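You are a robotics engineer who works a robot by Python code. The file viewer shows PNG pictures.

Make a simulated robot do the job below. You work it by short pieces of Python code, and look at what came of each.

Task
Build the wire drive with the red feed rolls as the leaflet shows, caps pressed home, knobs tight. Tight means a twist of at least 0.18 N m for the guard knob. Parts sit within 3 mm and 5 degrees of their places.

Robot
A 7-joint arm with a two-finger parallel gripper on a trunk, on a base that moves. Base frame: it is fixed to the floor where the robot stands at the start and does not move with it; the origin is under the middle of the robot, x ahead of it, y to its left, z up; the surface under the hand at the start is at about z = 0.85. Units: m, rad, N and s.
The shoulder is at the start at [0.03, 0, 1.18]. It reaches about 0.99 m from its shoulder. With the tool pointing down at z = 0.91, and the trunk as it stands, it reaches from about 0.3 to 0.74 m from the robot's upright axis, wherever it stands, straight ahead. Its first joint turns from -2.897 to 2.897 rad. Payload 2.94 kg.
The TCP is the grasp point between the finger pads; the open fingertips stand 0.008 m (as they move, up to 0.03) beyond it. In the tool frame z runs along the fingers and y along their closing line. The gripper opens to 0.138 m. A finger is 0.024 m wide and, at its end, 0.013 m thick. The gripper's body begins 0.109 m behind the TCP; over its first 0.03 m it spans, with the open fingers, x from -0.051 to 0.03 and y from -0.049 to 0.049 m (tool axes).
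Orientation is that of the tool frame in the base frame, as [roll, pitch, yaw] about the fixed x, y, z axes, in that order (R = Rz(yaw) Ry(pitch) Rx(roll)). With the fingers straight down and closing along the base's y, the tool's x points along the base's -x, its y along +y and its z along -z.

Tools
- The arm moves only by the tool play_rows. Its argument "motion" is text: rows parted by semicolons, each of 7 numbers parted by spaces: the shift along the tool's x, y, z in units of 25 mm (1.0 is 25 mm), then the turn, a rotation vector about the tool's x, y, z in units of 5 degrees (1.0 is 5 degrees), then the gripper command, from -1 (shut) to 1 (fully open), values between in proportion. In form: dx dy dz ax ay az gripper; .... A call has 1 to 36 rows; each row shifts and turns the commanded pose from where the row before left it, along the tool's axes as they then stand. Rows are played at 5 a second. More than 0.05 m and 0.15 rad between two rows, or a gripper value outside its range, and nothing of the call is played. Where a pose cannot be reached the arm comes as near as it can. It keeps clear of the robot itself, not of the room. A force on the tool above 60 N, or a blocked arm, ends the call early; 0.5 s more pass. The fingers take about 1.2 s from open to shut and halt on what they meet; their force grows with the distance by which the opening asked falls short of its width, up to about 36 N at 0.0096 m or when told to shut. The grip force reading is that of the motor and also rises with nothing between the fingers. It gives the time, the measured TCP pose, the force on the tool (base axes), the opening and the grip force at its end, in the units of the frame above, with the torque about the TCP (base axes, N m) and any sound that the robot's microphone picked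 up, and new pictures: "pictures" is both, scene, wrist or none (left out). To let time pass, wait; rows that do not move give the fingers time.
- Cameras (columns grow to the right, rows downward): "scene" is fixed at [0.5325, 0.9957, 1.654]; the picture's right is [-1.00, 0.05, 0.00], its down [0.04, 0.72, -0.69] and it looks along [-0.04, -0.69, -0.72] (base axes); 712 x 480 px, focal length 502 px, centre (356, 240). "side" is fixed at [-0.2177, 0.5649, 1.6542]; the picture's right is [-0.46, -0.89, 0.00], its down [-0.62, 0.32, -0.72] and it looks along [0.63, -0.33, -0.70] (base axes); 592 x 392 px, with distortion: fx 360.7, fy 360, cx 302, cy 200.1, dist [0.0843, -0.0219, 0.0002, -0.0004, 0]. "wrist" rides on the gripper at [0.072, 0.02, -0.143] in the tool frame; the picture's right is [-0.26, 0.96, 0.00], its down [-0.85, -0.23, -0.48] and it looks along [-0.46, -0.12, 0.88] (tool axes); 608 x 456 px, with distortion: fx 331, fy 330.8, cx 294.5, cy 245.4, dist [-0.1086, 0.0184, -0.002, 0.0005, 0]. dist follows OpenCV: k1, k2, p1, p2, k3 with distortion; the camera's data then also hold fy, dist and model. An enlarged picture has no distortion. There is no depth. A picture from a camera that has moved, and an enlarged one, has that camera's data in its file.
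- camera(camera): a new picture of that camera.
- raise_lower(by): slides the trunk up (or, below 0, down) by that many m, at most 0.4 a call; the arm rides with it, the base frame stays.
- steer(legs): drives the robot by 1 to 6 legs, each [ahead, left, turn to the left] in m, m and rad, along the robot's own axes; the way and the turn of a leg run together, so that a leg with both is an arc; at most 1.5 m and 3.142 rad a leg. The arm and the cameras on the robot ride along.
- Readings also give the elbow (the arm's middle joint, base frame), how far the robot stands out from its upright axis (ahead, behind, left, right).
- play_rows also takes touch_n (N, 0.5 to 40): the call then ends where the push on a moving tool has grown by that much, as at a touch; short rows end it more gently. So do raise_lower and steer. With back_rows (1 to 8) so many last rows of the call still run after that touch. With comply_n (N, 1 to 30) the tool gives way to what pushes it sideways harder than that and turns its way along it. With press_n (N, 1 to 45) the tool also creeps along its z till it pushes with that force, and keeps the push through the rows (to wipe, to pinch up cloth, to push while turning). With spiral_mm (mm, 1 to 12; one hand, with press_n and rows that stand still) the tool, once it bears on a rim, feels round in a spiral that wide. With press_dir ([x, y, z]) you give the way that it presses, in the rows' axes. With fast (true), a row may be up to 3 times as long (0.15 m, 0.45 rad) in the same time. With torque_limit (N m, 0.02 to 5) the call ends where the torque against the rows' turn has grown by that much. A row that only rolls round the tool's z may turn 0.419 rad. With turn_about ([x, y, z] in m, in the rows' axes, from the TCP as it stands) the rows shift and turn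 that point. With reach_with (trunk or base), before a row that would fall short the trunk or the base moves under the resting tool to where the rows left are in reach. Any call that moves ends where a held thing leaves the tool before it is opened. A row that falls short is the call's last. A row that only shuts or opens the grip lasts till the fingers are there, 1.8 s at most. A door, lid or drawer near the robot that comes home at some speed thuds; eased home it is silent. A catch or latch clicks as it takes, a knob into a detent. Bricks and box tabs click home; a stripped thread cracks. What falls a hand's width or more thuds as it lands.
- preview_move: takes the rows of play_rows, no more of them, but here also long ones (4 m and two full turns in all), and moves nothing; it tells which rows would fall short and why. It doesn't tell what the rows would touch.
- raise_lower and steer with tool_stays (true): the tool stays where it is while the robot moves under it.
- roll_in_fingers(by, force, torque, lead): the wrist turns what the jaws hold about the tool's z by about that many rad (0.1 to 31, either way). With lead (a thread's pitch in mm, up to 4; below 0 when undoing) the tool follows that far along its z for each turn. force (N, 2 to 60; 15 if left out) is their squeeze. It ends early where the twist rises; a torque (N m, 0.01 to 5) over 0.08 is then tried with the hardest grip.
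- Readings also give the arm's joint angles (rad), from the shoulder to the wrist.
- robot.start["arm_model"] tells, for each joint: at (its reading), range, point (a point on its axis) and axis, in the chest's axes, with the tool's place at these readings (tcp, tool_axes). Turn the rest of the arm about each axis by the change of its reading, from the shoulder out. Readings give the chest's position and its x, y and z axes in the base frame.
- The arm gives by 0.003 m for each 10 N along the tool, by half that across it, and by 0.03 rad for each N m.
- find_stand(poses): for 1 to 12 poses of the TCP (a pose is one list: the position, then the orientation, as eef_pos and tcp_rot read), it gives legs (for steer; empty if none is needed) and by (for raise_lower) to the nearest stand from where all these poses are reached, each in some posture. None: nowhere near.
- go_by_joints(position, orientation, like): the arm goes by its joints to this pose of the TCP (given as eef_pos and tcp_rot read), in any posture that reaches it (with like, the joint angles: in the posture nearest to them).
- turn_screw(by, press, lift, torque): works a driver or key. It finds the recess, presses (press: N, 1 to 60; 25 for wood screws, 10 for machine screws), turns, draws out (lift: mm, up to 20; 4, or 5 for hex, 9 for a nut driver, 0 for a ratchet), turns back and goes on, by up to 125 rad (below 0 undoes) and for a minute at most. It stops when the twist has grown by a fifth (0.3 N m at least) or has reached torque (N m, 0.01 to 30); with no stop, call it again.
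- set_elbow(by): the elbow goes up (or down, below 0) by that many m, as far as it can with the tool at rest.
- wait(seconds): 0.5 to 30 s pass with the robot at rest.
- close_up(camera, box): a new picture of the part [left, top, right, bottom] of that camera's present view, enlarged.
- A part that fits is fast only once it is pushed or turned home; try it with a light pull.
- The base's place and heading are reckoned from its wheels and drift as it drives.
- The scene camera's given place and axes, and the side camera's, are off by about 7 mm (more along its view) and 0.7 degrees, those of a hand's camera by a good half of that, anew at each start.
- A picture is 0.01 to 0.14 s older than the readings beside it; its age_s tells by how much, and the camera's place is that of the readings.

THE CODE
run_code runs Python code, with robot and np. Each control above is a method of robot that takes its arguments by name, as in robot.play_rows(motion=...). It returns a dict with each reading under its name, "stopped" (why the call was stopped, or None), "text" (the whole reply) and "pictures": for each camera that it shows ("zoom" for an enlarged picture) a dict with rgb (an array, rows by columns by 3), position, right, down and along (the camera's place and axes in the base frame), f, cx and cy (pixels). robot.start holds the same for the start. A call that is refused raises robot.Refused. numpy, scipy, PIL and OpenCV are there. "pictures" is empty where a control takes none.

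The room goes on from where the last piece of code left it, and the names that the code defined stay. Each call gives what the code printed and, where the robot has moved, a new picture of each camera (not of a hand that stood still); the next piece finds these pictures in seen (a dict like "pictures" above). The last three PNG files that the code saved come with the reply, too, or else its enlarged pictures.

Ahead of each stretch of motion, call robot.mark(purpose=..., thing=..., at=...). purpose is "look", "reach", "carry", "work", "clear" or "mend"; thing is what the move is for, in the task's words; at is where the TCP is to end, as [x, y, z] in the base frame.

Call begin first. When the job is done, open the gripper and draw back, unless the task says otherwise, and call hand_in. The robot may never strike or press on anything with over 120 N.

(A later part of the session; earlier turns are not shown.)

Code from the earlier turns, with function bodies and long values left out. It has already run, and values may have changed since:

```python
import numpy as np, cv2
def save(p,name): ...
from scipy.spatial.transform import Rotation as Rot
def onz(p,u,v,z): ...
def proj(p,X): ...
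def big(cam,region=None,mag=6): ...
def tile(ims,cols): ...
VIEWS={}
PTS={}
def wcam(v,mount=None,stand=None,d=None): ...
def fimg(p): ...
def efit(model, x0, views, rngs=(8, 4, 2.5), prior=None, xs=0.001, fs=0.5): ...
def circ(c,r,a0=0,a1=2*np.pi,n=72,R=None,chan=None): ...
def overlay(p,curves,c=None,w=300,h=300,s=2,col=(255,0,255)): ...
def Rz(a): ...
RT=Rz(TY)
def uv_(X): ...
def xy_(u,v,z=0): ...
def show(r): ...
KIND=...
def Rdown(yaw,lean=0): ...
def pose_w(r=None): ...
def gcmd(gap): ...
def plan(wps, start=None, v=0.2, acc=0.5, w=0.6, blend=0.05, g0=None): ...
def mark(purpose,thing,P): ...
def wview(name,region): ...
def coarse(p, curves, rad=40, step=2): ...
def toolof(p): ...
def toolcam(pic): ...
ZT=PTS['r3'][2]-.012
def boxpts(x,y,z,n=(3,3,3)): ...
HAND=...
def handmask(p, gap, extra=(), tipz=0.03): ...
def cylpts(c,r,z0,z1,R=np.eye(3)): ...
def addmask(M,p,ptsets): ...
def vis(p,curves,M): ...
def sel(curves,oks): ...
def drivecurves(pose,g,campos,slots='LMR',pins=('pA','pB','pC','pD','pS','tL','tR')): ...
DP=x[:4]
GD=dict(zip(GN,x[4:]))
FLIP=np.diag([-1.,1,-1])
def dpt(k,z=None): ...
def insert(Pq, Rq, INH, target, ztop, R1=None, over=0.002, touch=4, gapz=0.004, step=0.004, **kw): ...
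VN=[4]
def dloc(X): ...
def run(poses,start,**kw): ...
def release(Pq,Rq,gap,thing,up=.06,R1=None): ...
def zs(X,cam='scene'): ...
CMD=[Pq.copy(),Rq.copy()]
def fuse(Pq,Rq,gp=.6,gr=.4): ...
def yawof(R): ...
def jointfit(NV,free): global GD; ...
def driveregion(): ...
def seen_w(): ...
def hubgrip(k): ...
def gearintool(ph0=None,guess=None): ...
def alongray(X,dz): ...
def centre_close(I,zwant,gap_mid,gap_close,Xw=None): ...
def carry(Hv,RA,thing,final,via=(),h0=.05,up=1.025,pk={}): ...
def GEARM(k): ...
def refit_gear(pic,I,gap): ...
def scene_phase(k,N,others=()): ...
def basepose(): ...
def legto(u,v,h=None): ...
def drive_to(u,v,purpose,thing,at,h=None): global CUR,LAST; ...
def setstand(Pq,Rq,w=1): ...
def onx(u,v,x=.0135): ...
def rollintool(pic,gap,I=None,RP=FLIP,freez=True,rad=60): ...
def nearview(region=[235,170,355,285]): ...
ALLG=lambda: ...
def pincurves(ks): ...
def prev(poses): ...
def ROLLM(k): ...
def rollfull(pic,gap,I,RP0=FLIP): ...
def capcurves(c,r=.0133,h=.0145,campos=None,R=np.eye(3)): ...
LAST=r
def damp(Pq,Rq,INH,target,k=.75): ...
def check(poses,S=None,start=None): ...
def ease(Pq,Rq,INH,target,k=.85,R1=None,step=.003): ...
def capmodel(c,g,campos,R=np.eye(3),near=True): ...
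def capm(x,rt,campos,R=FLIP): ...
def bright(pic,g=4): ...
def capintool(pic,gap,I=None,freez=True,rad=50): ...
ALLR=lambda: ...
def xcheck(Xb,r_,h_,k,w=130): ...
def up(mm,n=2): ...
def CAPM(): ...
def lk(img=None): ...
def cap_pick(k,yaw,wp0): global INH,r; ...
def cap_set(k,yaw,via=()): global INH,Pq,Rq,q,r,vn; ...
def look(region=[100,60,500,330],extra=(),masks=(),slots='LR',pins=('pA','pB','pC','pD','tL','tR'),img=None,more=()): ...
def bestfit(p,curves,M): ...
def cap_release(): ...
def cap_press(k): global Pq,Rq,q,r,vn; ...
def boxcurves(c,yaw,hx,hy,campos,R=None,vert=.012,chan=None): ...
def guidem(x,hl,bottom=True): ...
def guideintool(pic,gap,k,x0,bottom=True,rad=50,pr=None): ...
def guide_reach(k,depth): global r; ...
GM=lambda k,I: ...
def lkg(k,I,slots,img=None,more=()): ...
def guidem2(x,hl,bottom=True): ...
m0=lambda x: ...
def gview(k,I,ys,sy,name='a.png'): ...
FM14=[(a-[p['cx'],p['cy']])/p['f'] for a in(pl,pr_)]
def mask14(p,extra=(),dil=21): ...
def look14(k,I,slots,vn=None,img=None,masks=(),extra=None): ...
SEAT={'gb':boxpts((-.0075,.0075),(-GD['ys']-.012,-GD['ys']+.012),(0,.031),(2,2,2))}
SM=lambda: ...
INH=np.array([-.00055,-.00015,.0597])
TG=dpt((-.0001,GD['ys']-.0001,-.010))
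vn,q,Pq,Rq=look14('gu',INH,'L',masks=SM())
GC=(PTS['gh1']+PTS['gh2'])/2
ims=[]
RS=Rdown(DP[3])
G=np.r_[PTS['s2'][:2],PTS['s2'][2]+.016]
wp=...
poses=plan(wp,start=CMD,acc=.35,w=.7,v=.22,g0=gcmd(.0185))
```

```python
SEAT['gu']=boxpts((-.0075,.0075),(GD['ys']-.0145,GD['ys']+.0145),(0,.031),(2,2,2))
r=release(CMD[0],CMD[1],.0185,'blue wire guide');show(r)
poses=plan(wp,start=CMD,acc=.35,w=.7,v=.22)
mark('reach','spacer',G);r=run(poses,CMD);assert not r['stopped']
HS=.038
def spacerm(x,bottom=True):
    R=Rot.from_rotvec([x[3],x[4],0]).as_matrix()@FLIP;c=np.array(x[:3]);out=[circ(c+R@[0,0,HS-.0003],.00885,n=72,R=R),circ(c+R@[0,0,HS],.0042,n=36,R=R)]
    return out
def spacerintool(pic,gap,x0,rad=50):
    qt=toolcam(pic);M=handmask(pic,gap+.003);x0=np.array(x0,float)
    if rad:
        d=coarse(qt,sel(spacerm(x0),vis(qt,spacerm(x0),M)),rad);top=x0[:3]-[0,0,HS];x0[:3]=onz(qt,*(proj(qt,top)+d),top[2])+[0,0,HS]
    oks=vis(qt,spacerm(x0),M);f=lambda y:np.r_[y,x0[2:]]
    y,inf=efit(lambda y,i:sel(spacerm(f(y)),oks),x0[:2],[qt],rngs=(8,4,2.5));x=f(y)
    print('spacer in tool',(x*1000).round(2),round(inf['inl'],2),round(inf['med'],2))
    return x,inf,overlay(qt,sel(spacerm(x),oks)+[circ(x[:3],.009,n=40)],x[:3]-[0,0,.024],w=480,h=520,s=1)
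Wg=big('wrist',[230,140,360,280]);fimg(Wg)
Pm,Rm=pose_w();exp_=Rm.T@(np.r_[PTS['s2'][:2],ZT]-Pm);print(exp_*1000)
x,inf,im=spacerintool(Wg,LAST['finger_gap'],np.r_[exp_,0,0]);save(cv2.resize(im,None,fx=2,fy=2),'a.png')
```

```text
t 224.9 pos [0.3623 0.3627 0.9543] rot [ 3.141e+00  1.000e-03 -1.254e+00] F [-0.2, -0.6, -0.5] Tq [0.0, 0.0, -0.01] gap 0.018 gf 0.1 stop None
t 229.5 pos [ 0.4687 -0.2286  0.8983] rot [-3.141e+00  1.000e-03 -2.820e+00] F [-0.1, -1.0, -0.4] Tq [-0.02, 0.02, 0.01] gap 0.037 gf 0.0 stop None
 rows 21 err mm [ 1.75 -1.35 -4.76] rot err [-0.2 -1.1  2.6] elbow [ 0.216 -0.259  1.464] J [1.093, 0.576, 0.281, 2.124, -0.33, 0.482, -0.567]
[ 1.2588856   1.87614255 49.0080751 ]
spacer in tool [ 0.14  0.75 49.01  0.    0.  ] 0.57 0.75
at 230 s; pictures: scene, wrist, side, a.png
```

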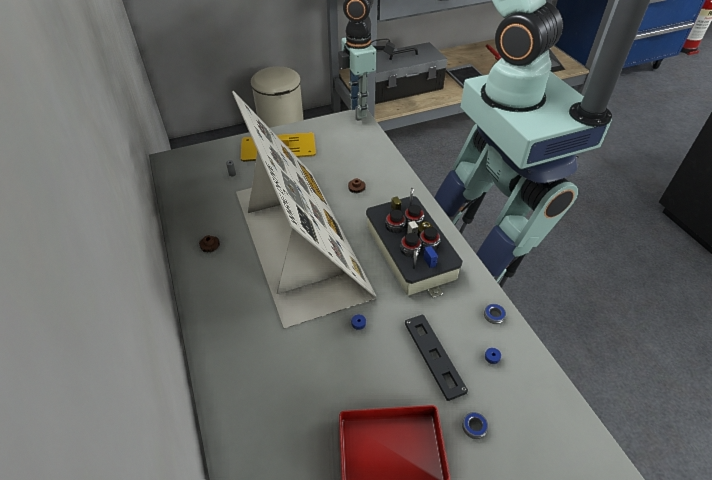

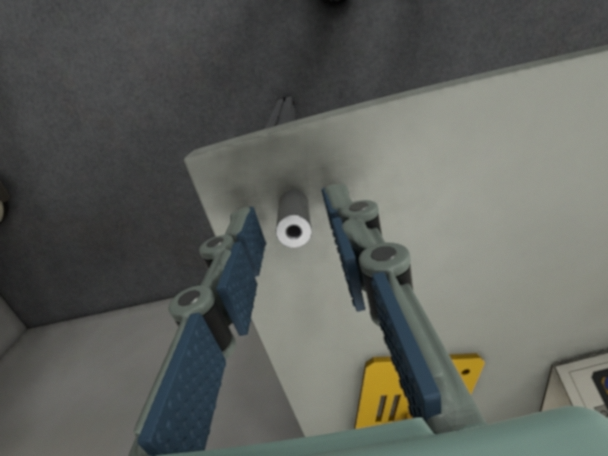

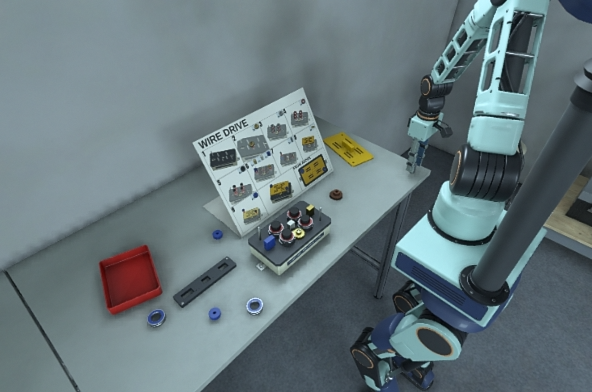

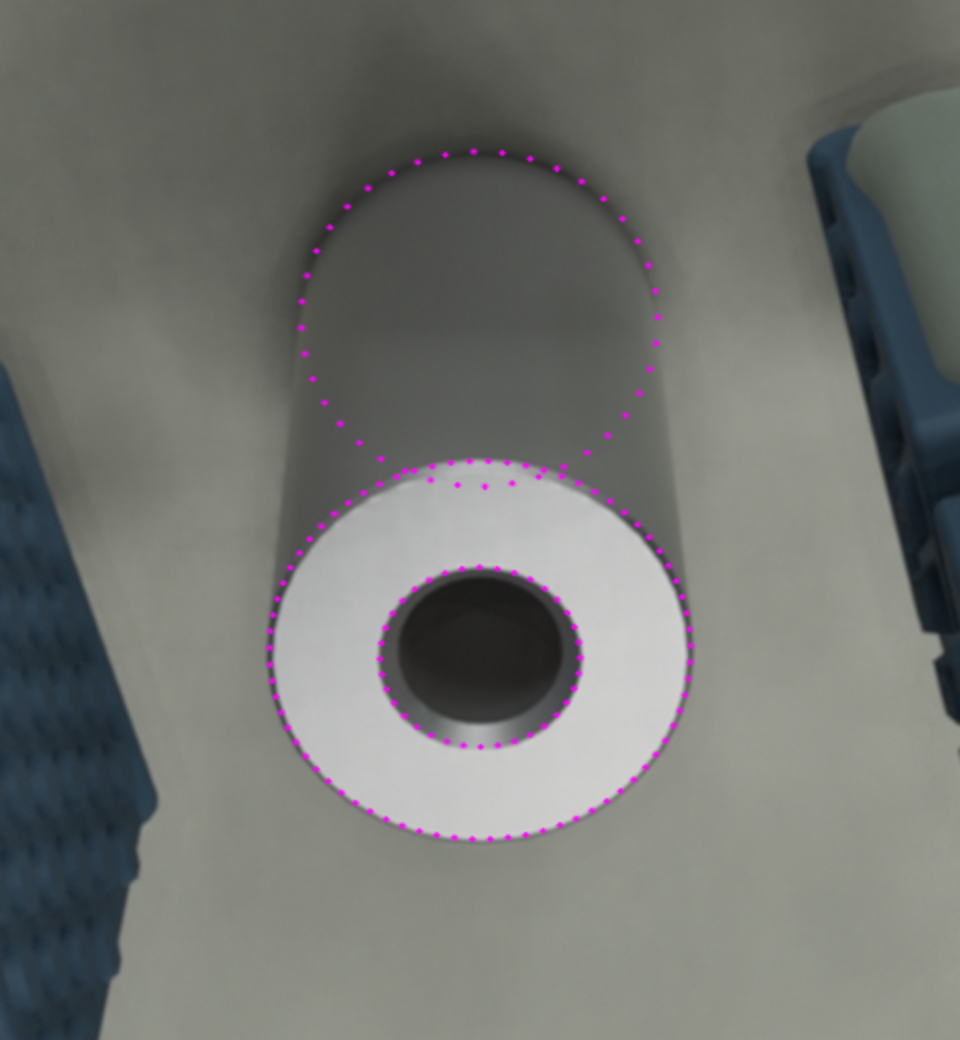

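```python
Pm,Rm=pose_w();fuse(Pm,Rm,gp=.7,gr=.25)
r=centre_close(np.array([.0001,.0006,.049]),.054,.026,.009)
Wg=big('wrist',[230,140,360,280]);fimg(Wg)
Pm,Rm=pose_w();zz=Pm[2]-ZT;print('z',zz)
x,inf,im=spacerintool(Wg,LAST['finger_gap'],np.r_[0,.00023,zz,0,0],rad=20);save(cv2.resize(im,None,fx=2,fy=2),'a.png')
```

```text
actual-cmd [ 1.75 -1.35 -4.76] [-0.2 -1.1  2.6]
t 230.2 pos [ 0.467  -0.2291  0.9043] rot [-3.141e+00  2.000e-03 -2.820e+00] F [-0.1, 0.1, -0.6] Tq [-0.02, 0.01, 0.02] gap 0.0181 gf 31.9 stop None
z 0.05501041277792329
spacer in tool [-0.48  0.31 55.01  0.    0.  ] 0.8 0.46
at 230 s; pictures: scene, wrist, side, a.png
```

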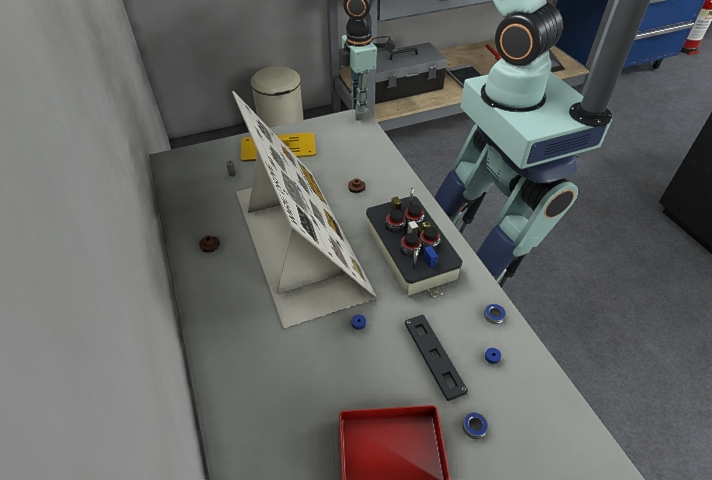

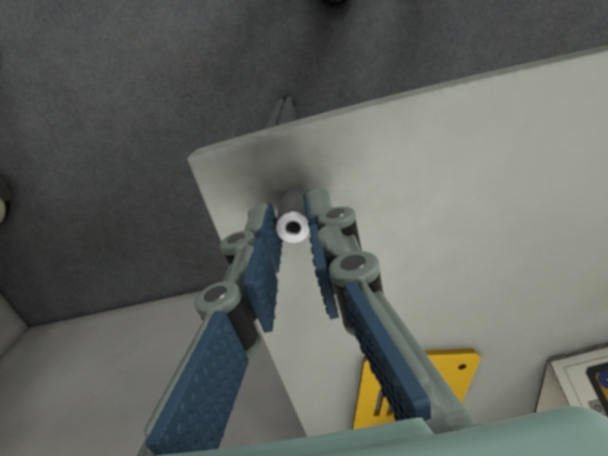

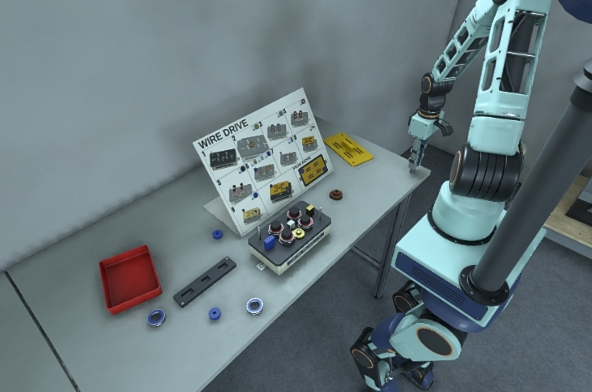

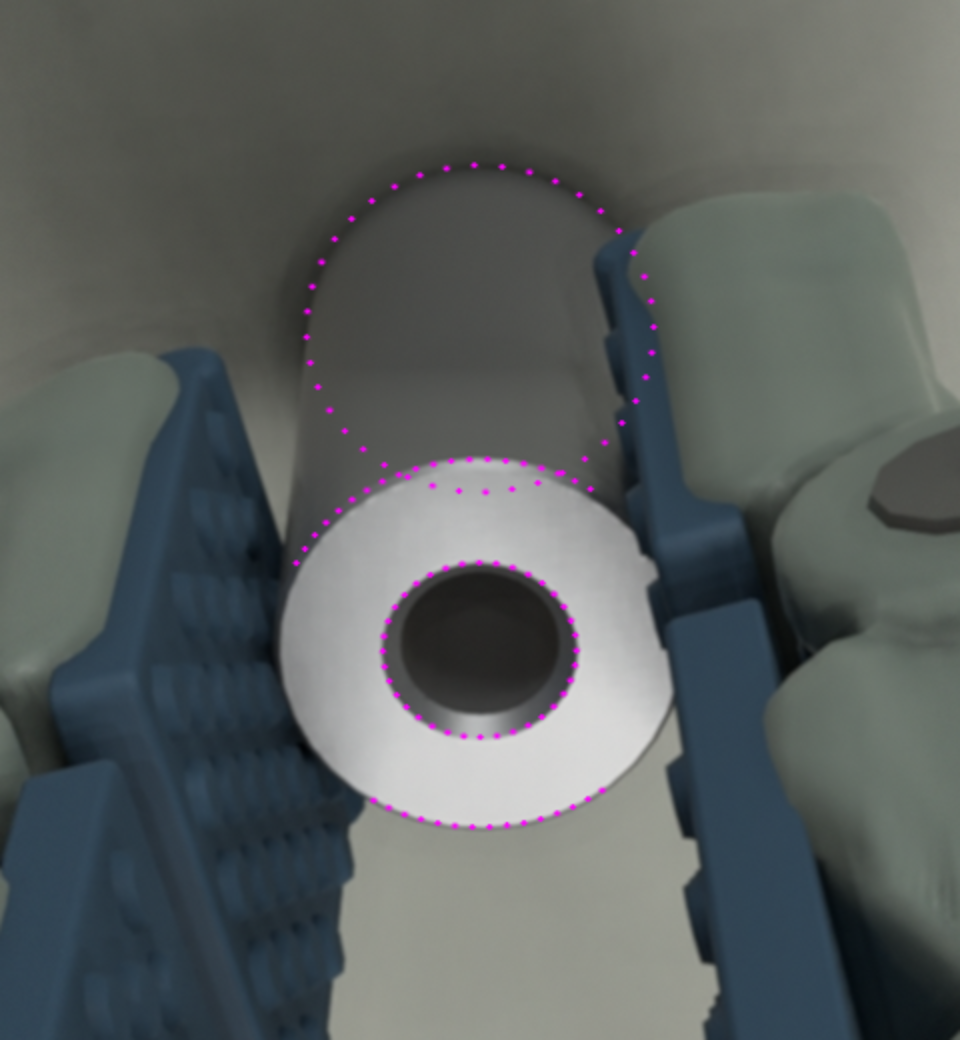

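```python
INH=np.array([-.0005,.00028,.0552]);TG=dpt('tR',0);print(TG,dpt('tR'))
Hv=dpt('tR')+[0,0,.008]-RS@INH
poses=carry(Hv,RS,'spacer',TG-RS@INH,via=[(xy_(.455,-.14,1.03),None,None)],h0=.96,up=1.035,pk=dict(blend=.06));prev(poses)
for P,R,g in poses: print(dloc(P+R@INH).round(0),end=' ')
```

```text
[0.3807253  0.19851387 0.90462593] [0.3807253  0.19851387 0.95504061]
rows 16 clear: hand-leaflet 0.171 at [ 0.448 -0.142  1.026] forearm-leaflet 0.291 wall 0.452 reach 0.354..0.406 elbow out 0.069
every row is in reach
[ -85. -515.  -48.] [ -85. -515.  -28.] [ -81. -502.    2.] [ -68. -467.   15.] [ -56. -431.   26.] [ -43. -395.   36.] [ -31. -359.   47.] [ -19. -323.   58.] [ -12. -285.   66.] [ -11. -246.   71.] [ -16. -207.   72.] [ -22. -168.   73.] [ -29. -129.   74.] [-34. -95.  75.] [-36. -82.  65.] [-36. -82.  58.]
at 230 s; pictures: scene, wrist, side
```

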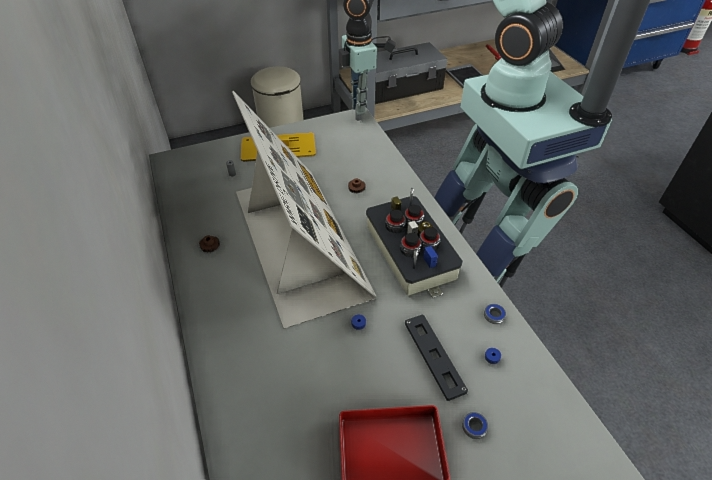

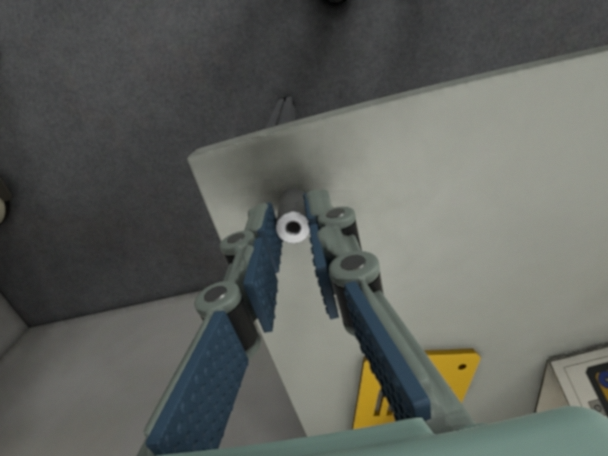

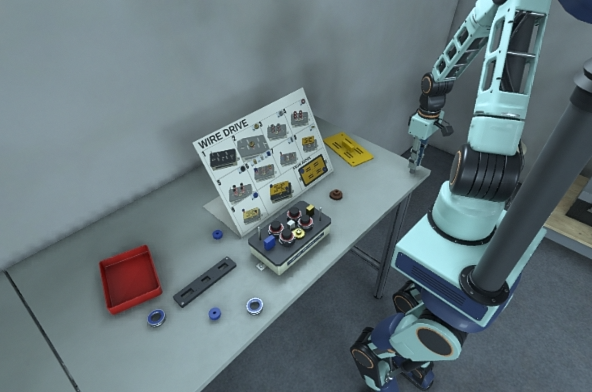

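```python
poses=carry(Hv,RS,'spacer',TG-RS@INH,via=[(xy_(.455,-.14,1.025),None,None)],h0=.96,up=1.028,pk=dict(blend=.06))
r=run(poses,CMD);assert not r['stopped']
def maskg(p,gap,extra=(),dil=21):
    M=np.zeros(p['rgb'].shape[:2],np.uint8)
    for a,s_ in zip(FM14,(-1,1)):
        for dd in (.19,.08):
            b=a+s_*np.array([.96,-.23])*(gap-.014)/2/dd*(1 if dd>.1 else .8)
            cv2.fillPoly(M,[(b*p['f']+[p['cx'],p['cy']]).astype(np.int32)],1)
    M=cv2.dilate(M,np.ones((dil,dil),np.uint8));qt=toolcam(p)
    for b in extra: cv2.fillConvexPoly(M,cv2.convexHull(proj(qt,b).astype(np.int32)),1)
    return M
STUDM={'tL':(.004,.043),'tR':(.004,.043)}
def lookg(I,extra,vn=None,img=None,pins=('tL','tR'),more=()):
    if vn is None:
        VN[0]+=1;vn='w%d'%VN[0];p=wview(vn,driveregion())
    else: p=wcam(VIEWS[vn])
    M=maskg(p,LAST['finger_gap'],extra);addmask(M,p,ALLG()+ALLR()+CAPM()+SM()+[cylpts(dpt(t_,0),a,0,b) for t_,(a,b) in STUDM.items()])
    q,inf,cv=bestfit(p,drivecurves(DP,GD,p['position'],slots='',pins=pins)+list(more),M);Pq,Rq=toolof(q);VIEWS[vn]['q']=q
    Pr,Rr=pose_w();dr=Rot.from_matrix(Rq@Rr.T).as_rotvec();print(vn,inf,'vis-read mm',((Pq-Pr)*1000).round(2),'rot',(dr*1000).round(1),'tilt',(Rz(DP[3]).T@Rq[:,2]*1000).round(1)[:2])
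    print(' part at',dloc(Pq+Rq@I).round(2),'yaw',round(yawof(Rq)-DP[3],4))
    if img:
        im=overlay(q,cv,None,w=3200,h=2400,s=1);ys,xs=np.where(im.sum(2)>0);im=im[ys.min():ys.max(),xs.min():xs.max()];k=min(1,1500/max(im.shape));save(cv2.resize(im,None,fx=k,fy=k,interpolation=cv2.INTER_AREA),img)
    return vn,q,Pq,Rq
SPM=lambda I:[cylpts(I,.0102,-HS,.001)]
vn,q,Pq,Rq=lookg(INH,SPM(INH),img='b.png')
Wg=big('wrist',[230,140,360,280]);fimg(Wg)
x,inf,im=spacerintool(Wg,LAST['finger_gap'],np.r_[INH,0,0],rad=0);save(cv2.resize(im,None,fx=2,fy=2),'a.png')
```

```text
rows 16 clear: hand-leaflet 0.169 at [ 0.447 -0.144  1.021] forearm-leaflet 0.288 wall 0.451 reach 0.352..0.406 elbow out 0.073
t 233.8 pos [0.3794 0.2008 1.0201] rot [-3.141e+00  1.000e-03 -2.820e+00] F [-0.1, 0.1, -0.3] Tq [0.01, -0.02, 0.0] gap 0.0181 gf 31.7 stop None
 rows 16 err mm [0.52 1.74 1.86] rot err [-0.2 -1.1  2.6] elbow [ 0.205 -0.073  1.528] J [0.316, 0.195, 0.763, 2.272, -0.201, 0.737, 0.581]
w85 {'med': 0.14, 'inl': 0.99, 'n': 180} vis-read mm [0.59 0.33 0.72] rot [2.  2.4 0.9] tilt [-0.6  2.1]
 part at [-34.17 -79.98  60.99] yaw 0.0035
spacer in tool [-0.64  0.28 55.2   0.    0.  ] 0.87 0.52
at 234 s; pictures: scene, wrist, side, b.png, a.png
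```

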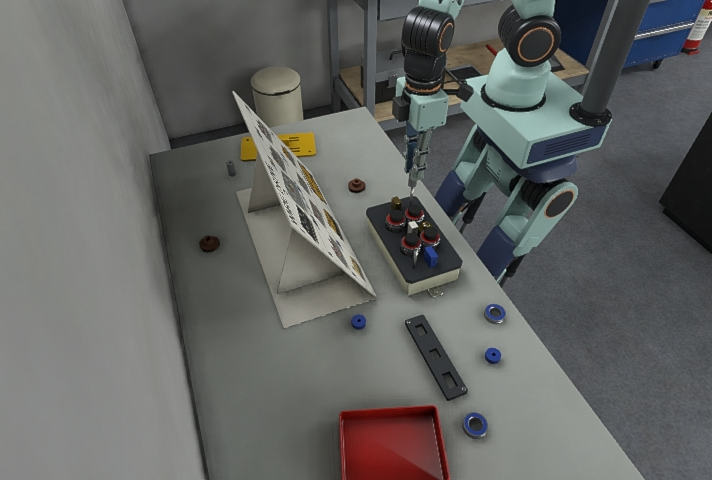

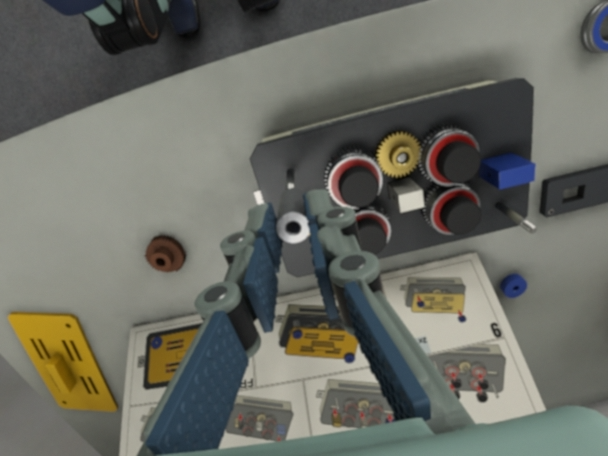

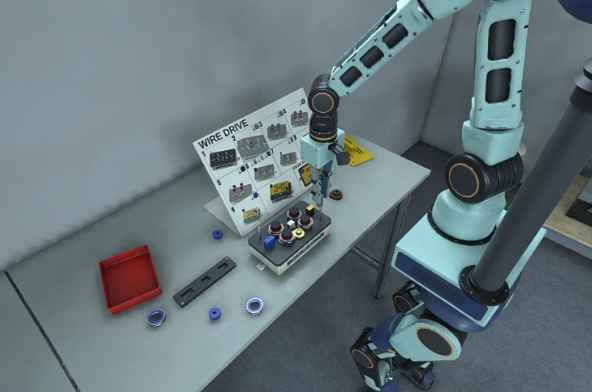

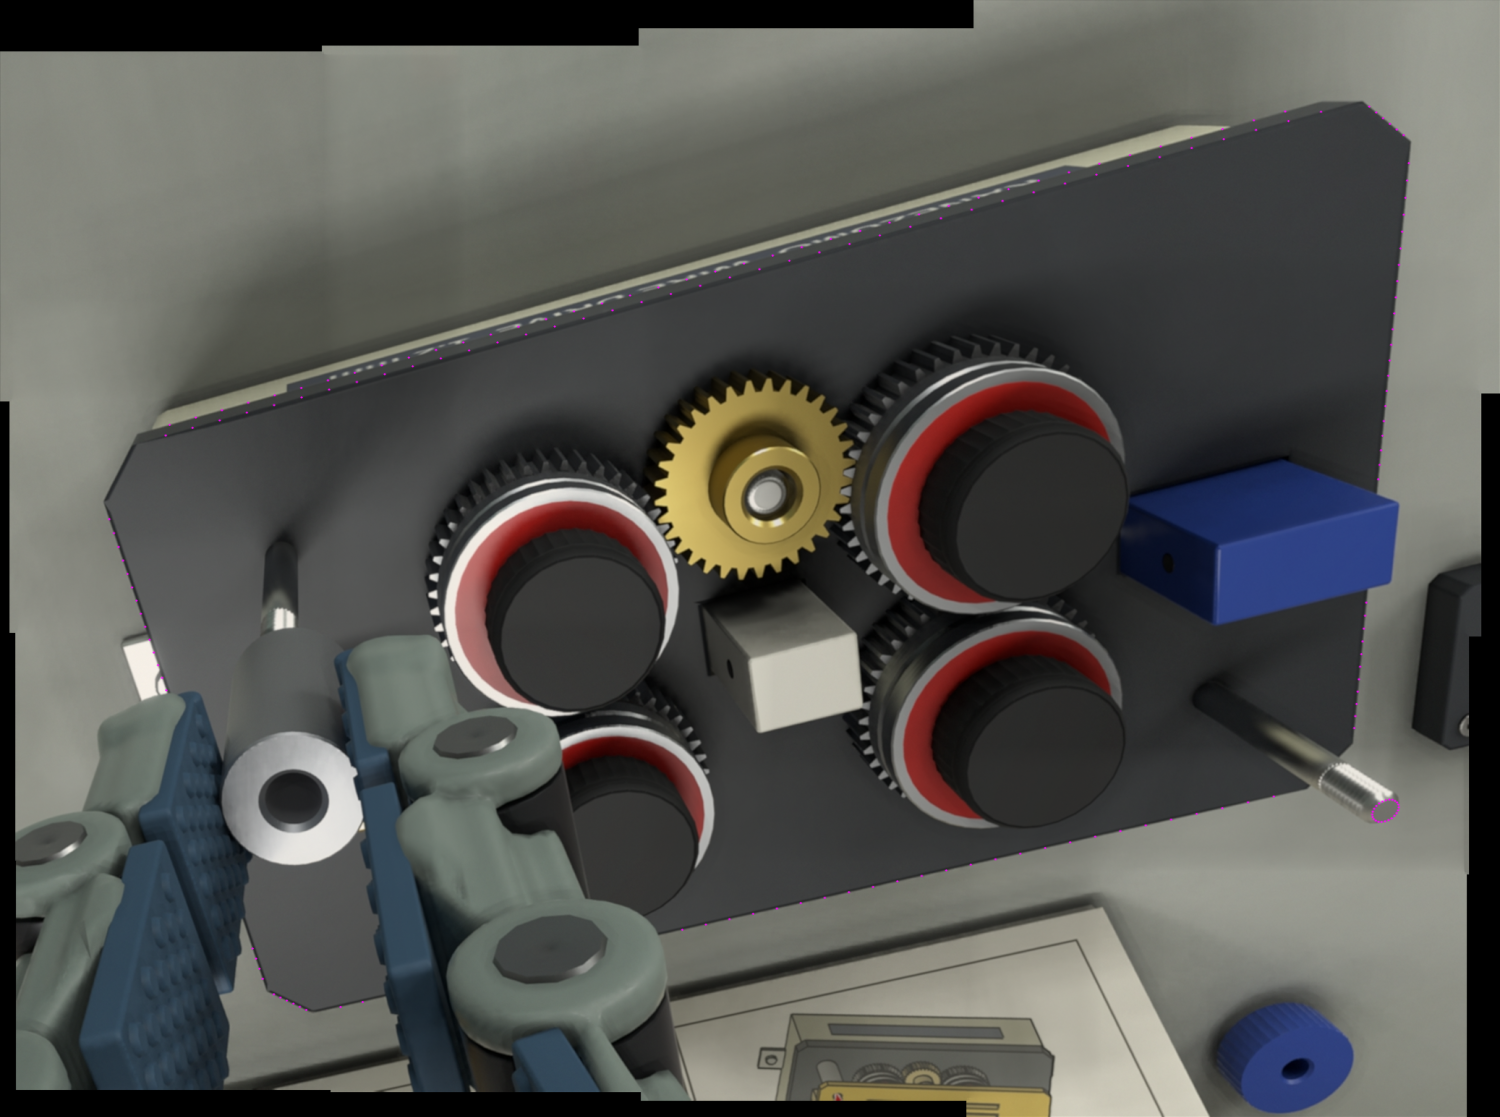

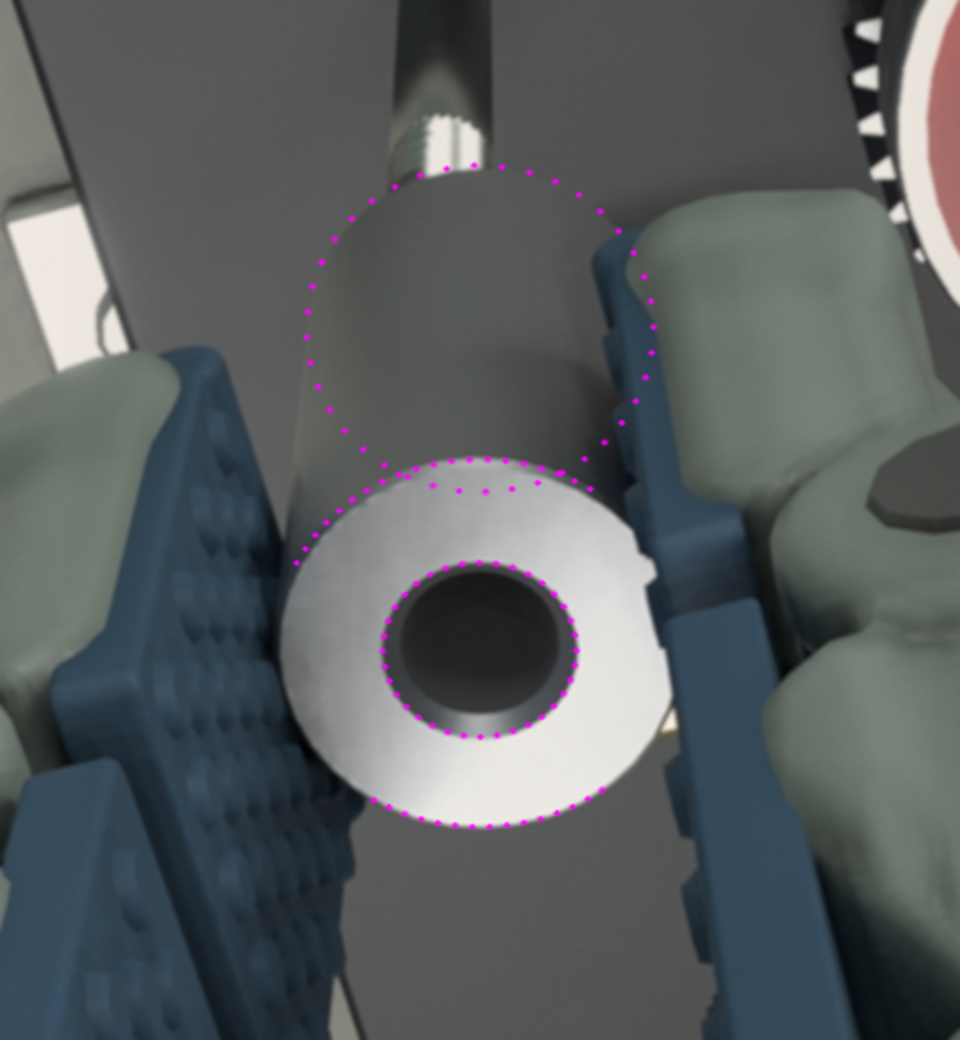

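```python
INH=np.array([-.0006,.00028,.0552])
r=insert(Pq,Rq,INH,damp(Pq,Rq,INH,TG,.9),dpt('tR')[2],gapz=.004,over=.002,touch=6,step=.005)
vn,q,Pq,Rq=lookg(INH,SPM(INH),pins=('tL',))
Wg=big('wrist',[230,140,360,280]);fimg(Wg)
x,inf,im=spacerintool(Wg,LAST['finger_gap'],np.r_[INH,0,0],rad=0);save(cv2.resize(im,None,fx=1.5,fy=1.5),'a.png')
```

```text
t 237.3 pos [0.3789 0.1989 0.9595] rot [-3.141e+00  2.000e-03 -2.820e+00] F [3.0, 0.0, 0.7] Tq [-0.02, -0.04, -0.02] gap 0.0181 gf 31.3 stop stopped in row 14: the force on the tool changed by as much as was asked; the commanded pose now lies on the row's line, as far along as the tool got
went down 60.6 of 61.0 mm to seat
w86 {'med': 0.35, 'inl': 0.88, 'n': 163} vis-read mm [-0.73 -0.13  0.3 ] rot [2.1 0.9 0.5] tilt [1.9 1.7]
 part at [-3.640e+01 -8.166e+01 -3.000e-02] yaw 0.0031
spacer in tool [-0.55  0.28 55.2   0.    0.  ] 0.64 0.67
at 237 s; pictures: scene, wrist, side, a.png
```

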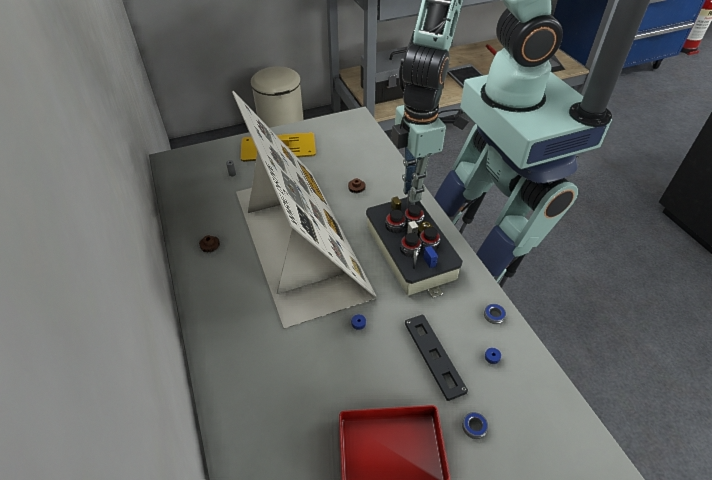

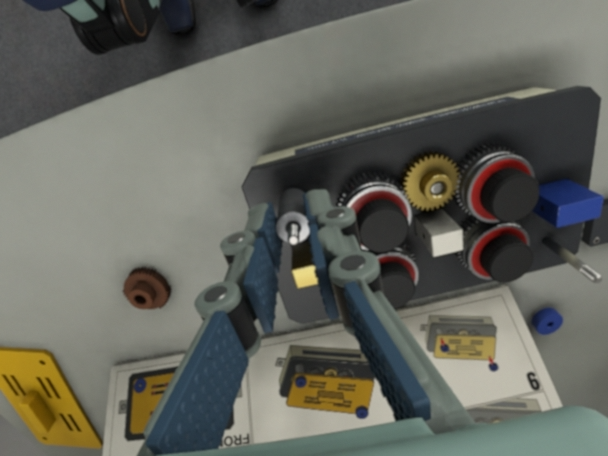

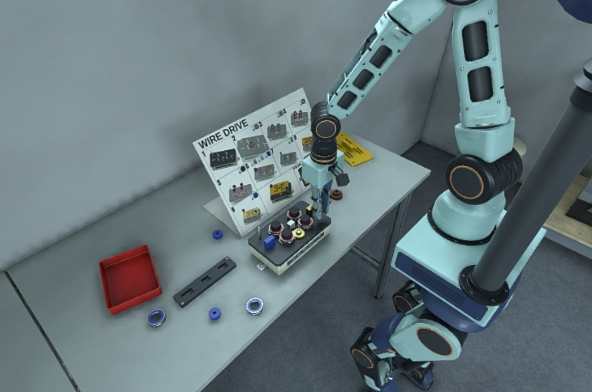

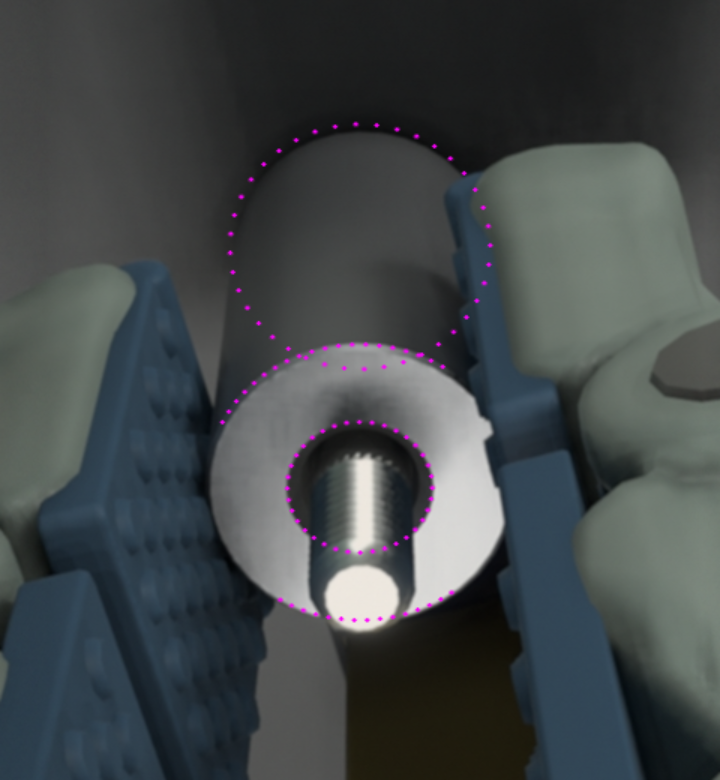

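```python
fuse(Pq,Rq);STUDM['tR']=(.0105,.039)
print('HAND extents');
for z0,z1 in[(-.3,-.25),(-.25,-.2),(-.2,-.16),(-.16,-.13),(-.13,-.1),(-.1,.04)]:
    h=HAND[(HAND[:,2]>=z0)&(HAND[:,2]<z1)]
    if len(h): print(z0,z1,h[:,:2].min(0).round(3),h[:,:2].max(0).round(3))
G=np.r_[PTS['s1'][:2],PTS['s1'][2]+.017]
for dy in(-.6,-.3,0,.3,.6,.9):
    R1=Rdown(DP[3]+dy)
    wp=[(np.r_[CMD[0][:2],1.01],CMD[1],gcmd(.023)),(xy_(.60,-.25,1.0),R1,gcmd(.036)),(np.r_[G[:2],.965],R1,gcmd(.040)),(G,R1,gcmd(.036))]
    poses=plan(wp,start=CMD,acc=.35,w=.7,v=.2,g0=gcmd(.023));print(dy,end=' ');check(poses)
```

```text
actual-cmd [0.26 1.79 0.29] [ 2.2 -1.2  3.1]
HAND extents
-0.3 -0.25 [-0.04 -0.04] [0.04 0.04]
-0.25 -0.2 [-0.04 -0.04] [0.04 0.04]
-0.2 -0.16 [-0.052 -0.05 ] [0.098 0.05 ]
-0.16 -0.13 [-0.052 -0.05 ] [0.098 0.05 ]
-0.13 -0.1 [-0.052 -0.05 ] [0.031 0.05 ]
-0.1 0.04 [-0.015 -0.05 ] [0.015 0.05 ]
-0.6 rows 19 clear: hand-leaflet 0.000 at [ 0.76  -0.26   0.907] forearm-leaflet 0.052 wall 0.137 reach 0.344..0.681 elbow out 0.096
-0.3 rows 19 clear: hand-leaflet 0.009 at [ 0.76  -0.26   0.904] forearm-leaflet 0.052 wall 0.136 reach 0.344..0.681 elbow out 0.096
0 rows 19 clear: hand-leaflet 0.010 at [ 0.627 -0.247  0.994] forearm-leaflet 0.052 wall 0.140 reach 0.344..0.681 elbow out 0.096
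0.3 rows 19 clear: hand-leaflet 0.012 at [ 0.7   -0.256  0.978] forearm-leaflet 0.052 wall 0.136 reach 0.344..0.681 elbow out 0.096
0.6 rows 19 clear: hand-leaflet 0.012 at [ 0.718 -0.258  0.974] forearm-leaflet 0.052 wall 0.137 reach 0.344..0.681 elbow out 0.096
0.9 rows 19 clear: hand-leaflet 0.016 at [ 0.733 -0.259  0.968] forearm-leaflet 0.052 wall 0.133 reach 0.344..0.681 elbow out 0.096
at 237 s; pictures: none, as the robot has not moved
```

```python
def Rlean(yaw,a): # lean about the closing line, top of the hand toward its camera side
    return Rdown(yaw)@Rot.from_rotvec([0,-a,0]).as_matrix()
for dy,a in((np.pi/2,0),(np.pi/2,.12),(1.2,.12),(1.2,.17),(1.0,.17),(.8,.17)):
    R1=Rlean(DP[3]+dy,a);zt=RT.T@R1[:,2]
    Ct=PTS['s1']-[0,0,.007];G=Ct-R1[:,2]*.024
    wp=[(np.r_[CMD[0][:2],1.01],CMD[1],gcmd(.023)),(xy_(.58,-.285,1.0),Rlean(DP[3]+dy*.8,a*.8),gcmd(.036)),(G+R1[:,0]*.025+[0,0,.06],R1,gcmd(.040)),(G,R1,gcmd(.036))]
    poses=plan(wp,start=CMD,acc=.35,w=.7,v=.2,g0=gcmd(.023));print(round(dy,2),a,zt.round(2),end=' ');check(poses)
```

```text
1.57 0 [ 0.  0. -1.] rows 20 clear: hand-leaflet 0.031 at [ 0.76  -0.263  0.911] forearm-leaflet 0.052 wall 0.142 reach 0.344..0.684 elbow out 0.095
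1.57 0.12 [ 0.    0.12 -0.99] rows 20 clear: hand-leaflet 0.050 at [ 0.76  -0.263  0.904] forearm-leaflet 0.074 wall 0.142 reach 0.344..0.696 elbow out 0.094
1.2 0.12 [ 0.04  0.11 -0.99] rows 20 clear: hand-leaflet 0.048 at [ 0.759 -0.263  0.904] forearm-leaflet 0.075 wall 0.139 reach 0.344..0.679 elbow out 0.093
1.2 0.17 [ 0.06  0.16 -0.99] rows 20 clear: hand-leaflet 0.056 at [ 0.759 -0.264  0.904] forearm-leaflet 0.085 wall 0.139 reach 0.344..0.679 elbow out 0.092
1.0 0.17 [ 0.09  0.14 -0.99] rows 19 clear: hand-leaflet 0.048 at [ 0.758 -0.264  0.904] forearm-leaflet 0.083 wall 0.141 reach 0.344..0.669 elbow out 0.092
0.8 0.17 [ 0.12  0.12 -0.99] rows 19 clear: hand-leaflet 0.041 at [ 0.758 -0.263  0.904] forearm-leaflet 0.079 wall 0.145 reach 0.344..0.659 elbow out 0.092
at 237 s; pictures: none, as the robot has not moved
```

```python
dy,a=1.2,.12;R1=Rlean(DP[3]+dy,a);Ct=PTS['s1']-[0,0,.007];G=Ct-R1[:,2]*.024
wp=[(np.r_[CMD[0][:2],1.01],CMD[1],gcmd(.023)),(xy_(.58,-.285,1.0),Rlean(DP[3]+dy*.8,a*.8),gcmd(.036)),(G+R1[:,0]*.025+[0,0,.06],R1,gcmd(.040)),(G,R1,gcmd(.036))]
poses=plan(wp,start=CMD,acc=.3,w=.7,v=.2,g0=gcmd(.023));check(poses);prev(poses)
for P,R,g in poses: print(uv_(P).round(3),end=' ')
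r=release(CMD[0],CMD[1],.023,'spacer');show(r)
mark('reach','second spacer',G);r=run(poses,CMD);assert not r['stopped']
def spacerm(x,bottom=True):
    R=Rot.from_rotvec([x[3],x[4],0]).as_matrix()@FLIP;c=np.array(x[:3]);return [circ(c+R@[0,0,HS-.0003],.00885,n=72,R=R),circ(c+R@[0,0,HS],.0042,n=36,R=R)]
def spacerintool(pic,gap,x0,rad=50):
    qt=toolcam(pic);M=handmask(pic,gap+.003);x0=np.array(x0,float);R=Rot.from_rotvec([x0[3],x0[4],0]).as_matrix()@FLIP
    if rad:
        d=coarse(qt,sel(spacerm(x0),vis(qt,spacerm(x0),M)),rad);top=x0[:3]+R@[0,0,HS];t1=onz(qt,*(proj(qt,top)+d),top[2]);e=t1-qt['position'];t1=qt['position']+e*((top-qt['position'])@R[:,2])/(e@R[:,2]);x0[:3]=t1-R@[0,0,HS]
    oks=vis(qt,spacerm(x0),M);f=lambda y:np.r_[x0[:3]+R[:,:2]@y,x0[3:]]
    y,inf=efit(lambda y,i:sel(spacerm(f(y)),oks),np.zeros(2),[qt],rngs=(8,4,2.5));x=f(y)
    print('spacer in tool',(x*1000).round(2),'top',((x[:3]+R@[0,0,HS])*1000).round(2),round(inf['inl'],2),round(inf['med'],2))
    return x,inf,overlay(qt,sel(spacerm(x),oks)+[circ(x[:3],.009,n=40,R=R)],x[:3]+R@[0,0,.024],w=480,h=520,s=1)
def tiltvec(Rm):
    d=Rm.T@[0,0,-1.];ax=np.cross([0,0,1.],d);return (ax/np.linalg.norm(ax)*np.arcsin(np.linalg.norm(ax)))[:2]
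Wg=big('wrist',[230,140,360,280]);fimg(Wg)
Pm,Rm=pose_w();exp_=Rm.T@(np.r_[PTS['s1'][:2],ZT]-Pm);print(exp_*1000)
x,inf,im=spacerintool(Wg,LAST['finger_gap'],np.r_[exp_,tiltvec(Rm)]);save(cv2.resize(im,None,fx=1.5,fy=1.5),'a.png')
```

```text
rows 20 clear: hand-leaflet 0.048 at [ 0.759 -0.263  0.904] forearm-leaflet 0.075 wall 0.139 reach 0.344..0.679 elbow out 0.094
every row is in reach
[0.423 0.061 0.966] [0.423 0.061 0.983] [0.428 0.05  1.007] [0.44  0.025 1.009] [ 0.456 -0.011  1.008] [ 0.472 -0.047  1.007] [ 0.489 -0.083  1.006] [ 0.505 -0.119  1.005] [ 0.521 -0.155  1.004] [ 0.538 -0.191  1.003] [ 0.554 -0.227  1.002] [ 0.57  -0.258  1.   ] [ 0.599 -0.28   0.995] [ 0.637 -0.285  0.987] [ 0.676 -0.286  0.978] [ 0.714 -0.286  0.969] [ 0.747 -0.282  0.952] [ 0.756 -0.272  0.926] [ 0.758 -0.265  0.91 ] [ 0.759 -0.263  0.904] t 237.9 pos [0.3762 0.1991 0.9596] rot [-3.141e+00  2.000e-03 -2.820e+00] F [-0.1, -0.5, -0.1] Tq [0.05, 0.01, -0.01] gap 0.0229 gf 0.0 stop None
t 242.7 pos [ 0.7979 -0.0046  0.9044] rot [-3.141  0.12  -1.618] F [0.5, 0.1, -0.4] Tq [0.02, 0.01, -0.01] gap 0.0367 gf 0.0 stop None
 rows 20 err mm [-1.6  -1.22  0.28] rot err [-0.  -0.6  4.5] elbow [ 0.413 -0.241  1.268] J [0.581, 1.255, 0.667, 0.82, -0.55, 1.197, -1.332]
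[ 2.47693015 -1.54089205 55.21185886]
spacer in tool [  4.74  -1.87  54.94  -0.59 120.  ] top [ 0.19 -1.9  17.21] 0.68 0.72
at 243 s; pictures: scene, wrist, side, a.png
```

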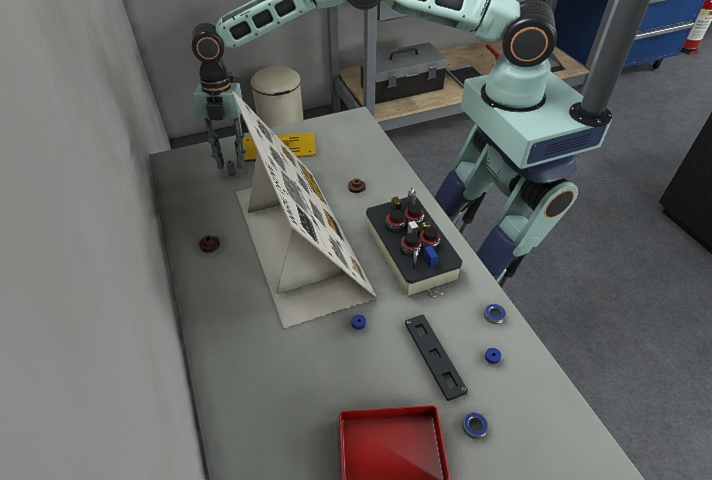

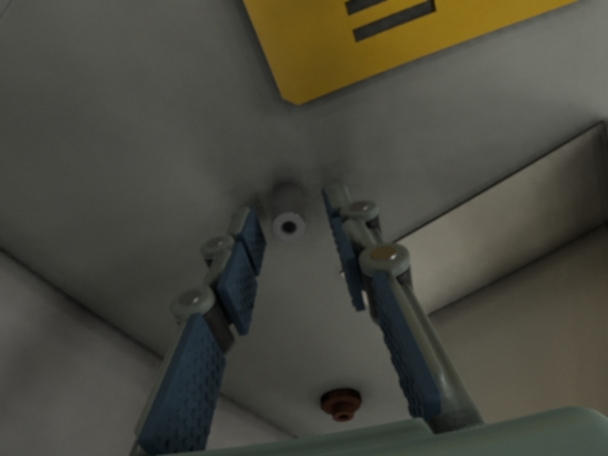

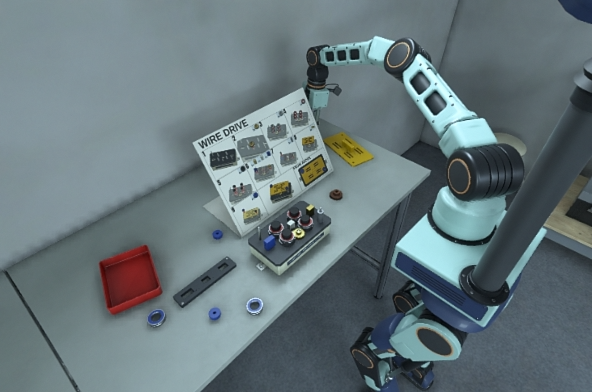

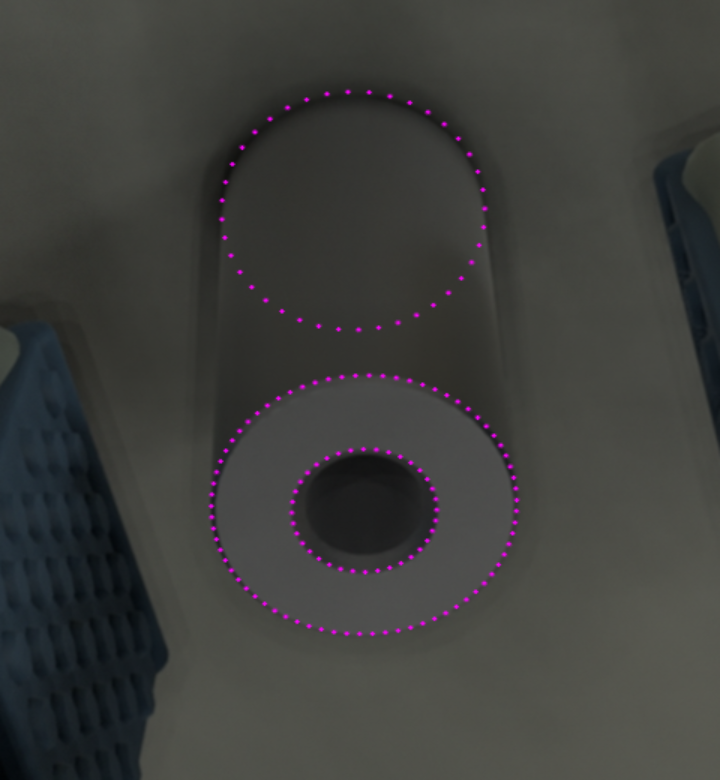

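```python
Pm,Rm=pose_w();fuse(Pm,Rm,gp=.5,gr=.25)
r=centre_close(np.array([.0008,-.0016,.055]),.055,.026,.009)
Wg=big('wrist',[230,140,360,280]);fimg(Wg)
Pm,Rm=pose_w();zz=Pm[2]-ZT;print('z',zz);TV=tiltvec(Rm)
x,inf,im=spacerintool(Wg,LAST['finger_gap'],np.r_[.0036,.00023,(zz-.0004)/np.cos(.12)-.0004,TV],rad=25);save(cv2.resize(im,None,fx=1.5,fy=1.5),'a.png')
INH=x[:3].copy();RL=Rlean(DP[3],.12);TG=dpt('tL',0);Hv=dpt('tL')+[0,0,.008]-RL@INH
P,R=CMD
wp=[(P+[0,0,.02],R,None),(P+R[:,0]*.03+[0,0,.065],R,None),(xy_(.58,-.29,1.01),Rlean(DP[3]+1.0,.12),None),(xy_(.48,-.12,1.04),Rlean(DP[3]+.5,.12),None),(np.r_[Hv[:2],1.04],RL,None),(Hv,None,None)]
poses=plan(wp,start=CMD,acc=.3,w=.7,v=.2,blend=.08);check(poses);prev(poses)
for P,R,g in poses: print(dloc(P+R@INH).round(0),end=' ')
```

```text
actual-cmd [-1.6  -1.22  0.28] [-0.  -0.6  4.5]
t 243.8 pos [ 0.8012 -0.0051  0.9056] rot [-3.141  0.12  -1.618] F [0.5, 0.5, 0.5] Tq [0.02, 0.0, 0.03] gap 0.0176 gf 24.4 stop None
z 0.05631041277792326
spacer in tool [  2.34   0.15  56.07  -0.59 120.  ] top [-2.2   0.13 18.34] 0.5 1.04
rows 24 clear: hand-leaflet 0.049 at [ 0.759 -0.267  0.926] forearm-leaflet 0.078 wall 0.139 reach 0.368..0.681 elbow out 0.076
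every row is in reach
[ 302. -404.  -51.] [ 301. -406.  -35.] [ 295. -420.  -12.] [ 270. -431.   10.] [ 233. -431.   20.] [ 196. -431.   30.] [ 160. -425.   40.] [ 126. -409.   49.] [  99. -385.   57.] [  78. -354.   63.] [  59. -321.   69.] [  43. -287.   74.] [  32. -251.   77.] [  27. -213.   79.] [  27. -175.   79.] [  28. -137.   79.] [ 30. -99.  79.] [ 31. -61.  79.] [ 32. -23.  79.] [34. 15. 79.] [35. 52. 79.] [36. 77. 78.] [36. 82. 64.] [36. 82. 58.]
at 244 s; pictures: scene, wrist, side, a.png
```

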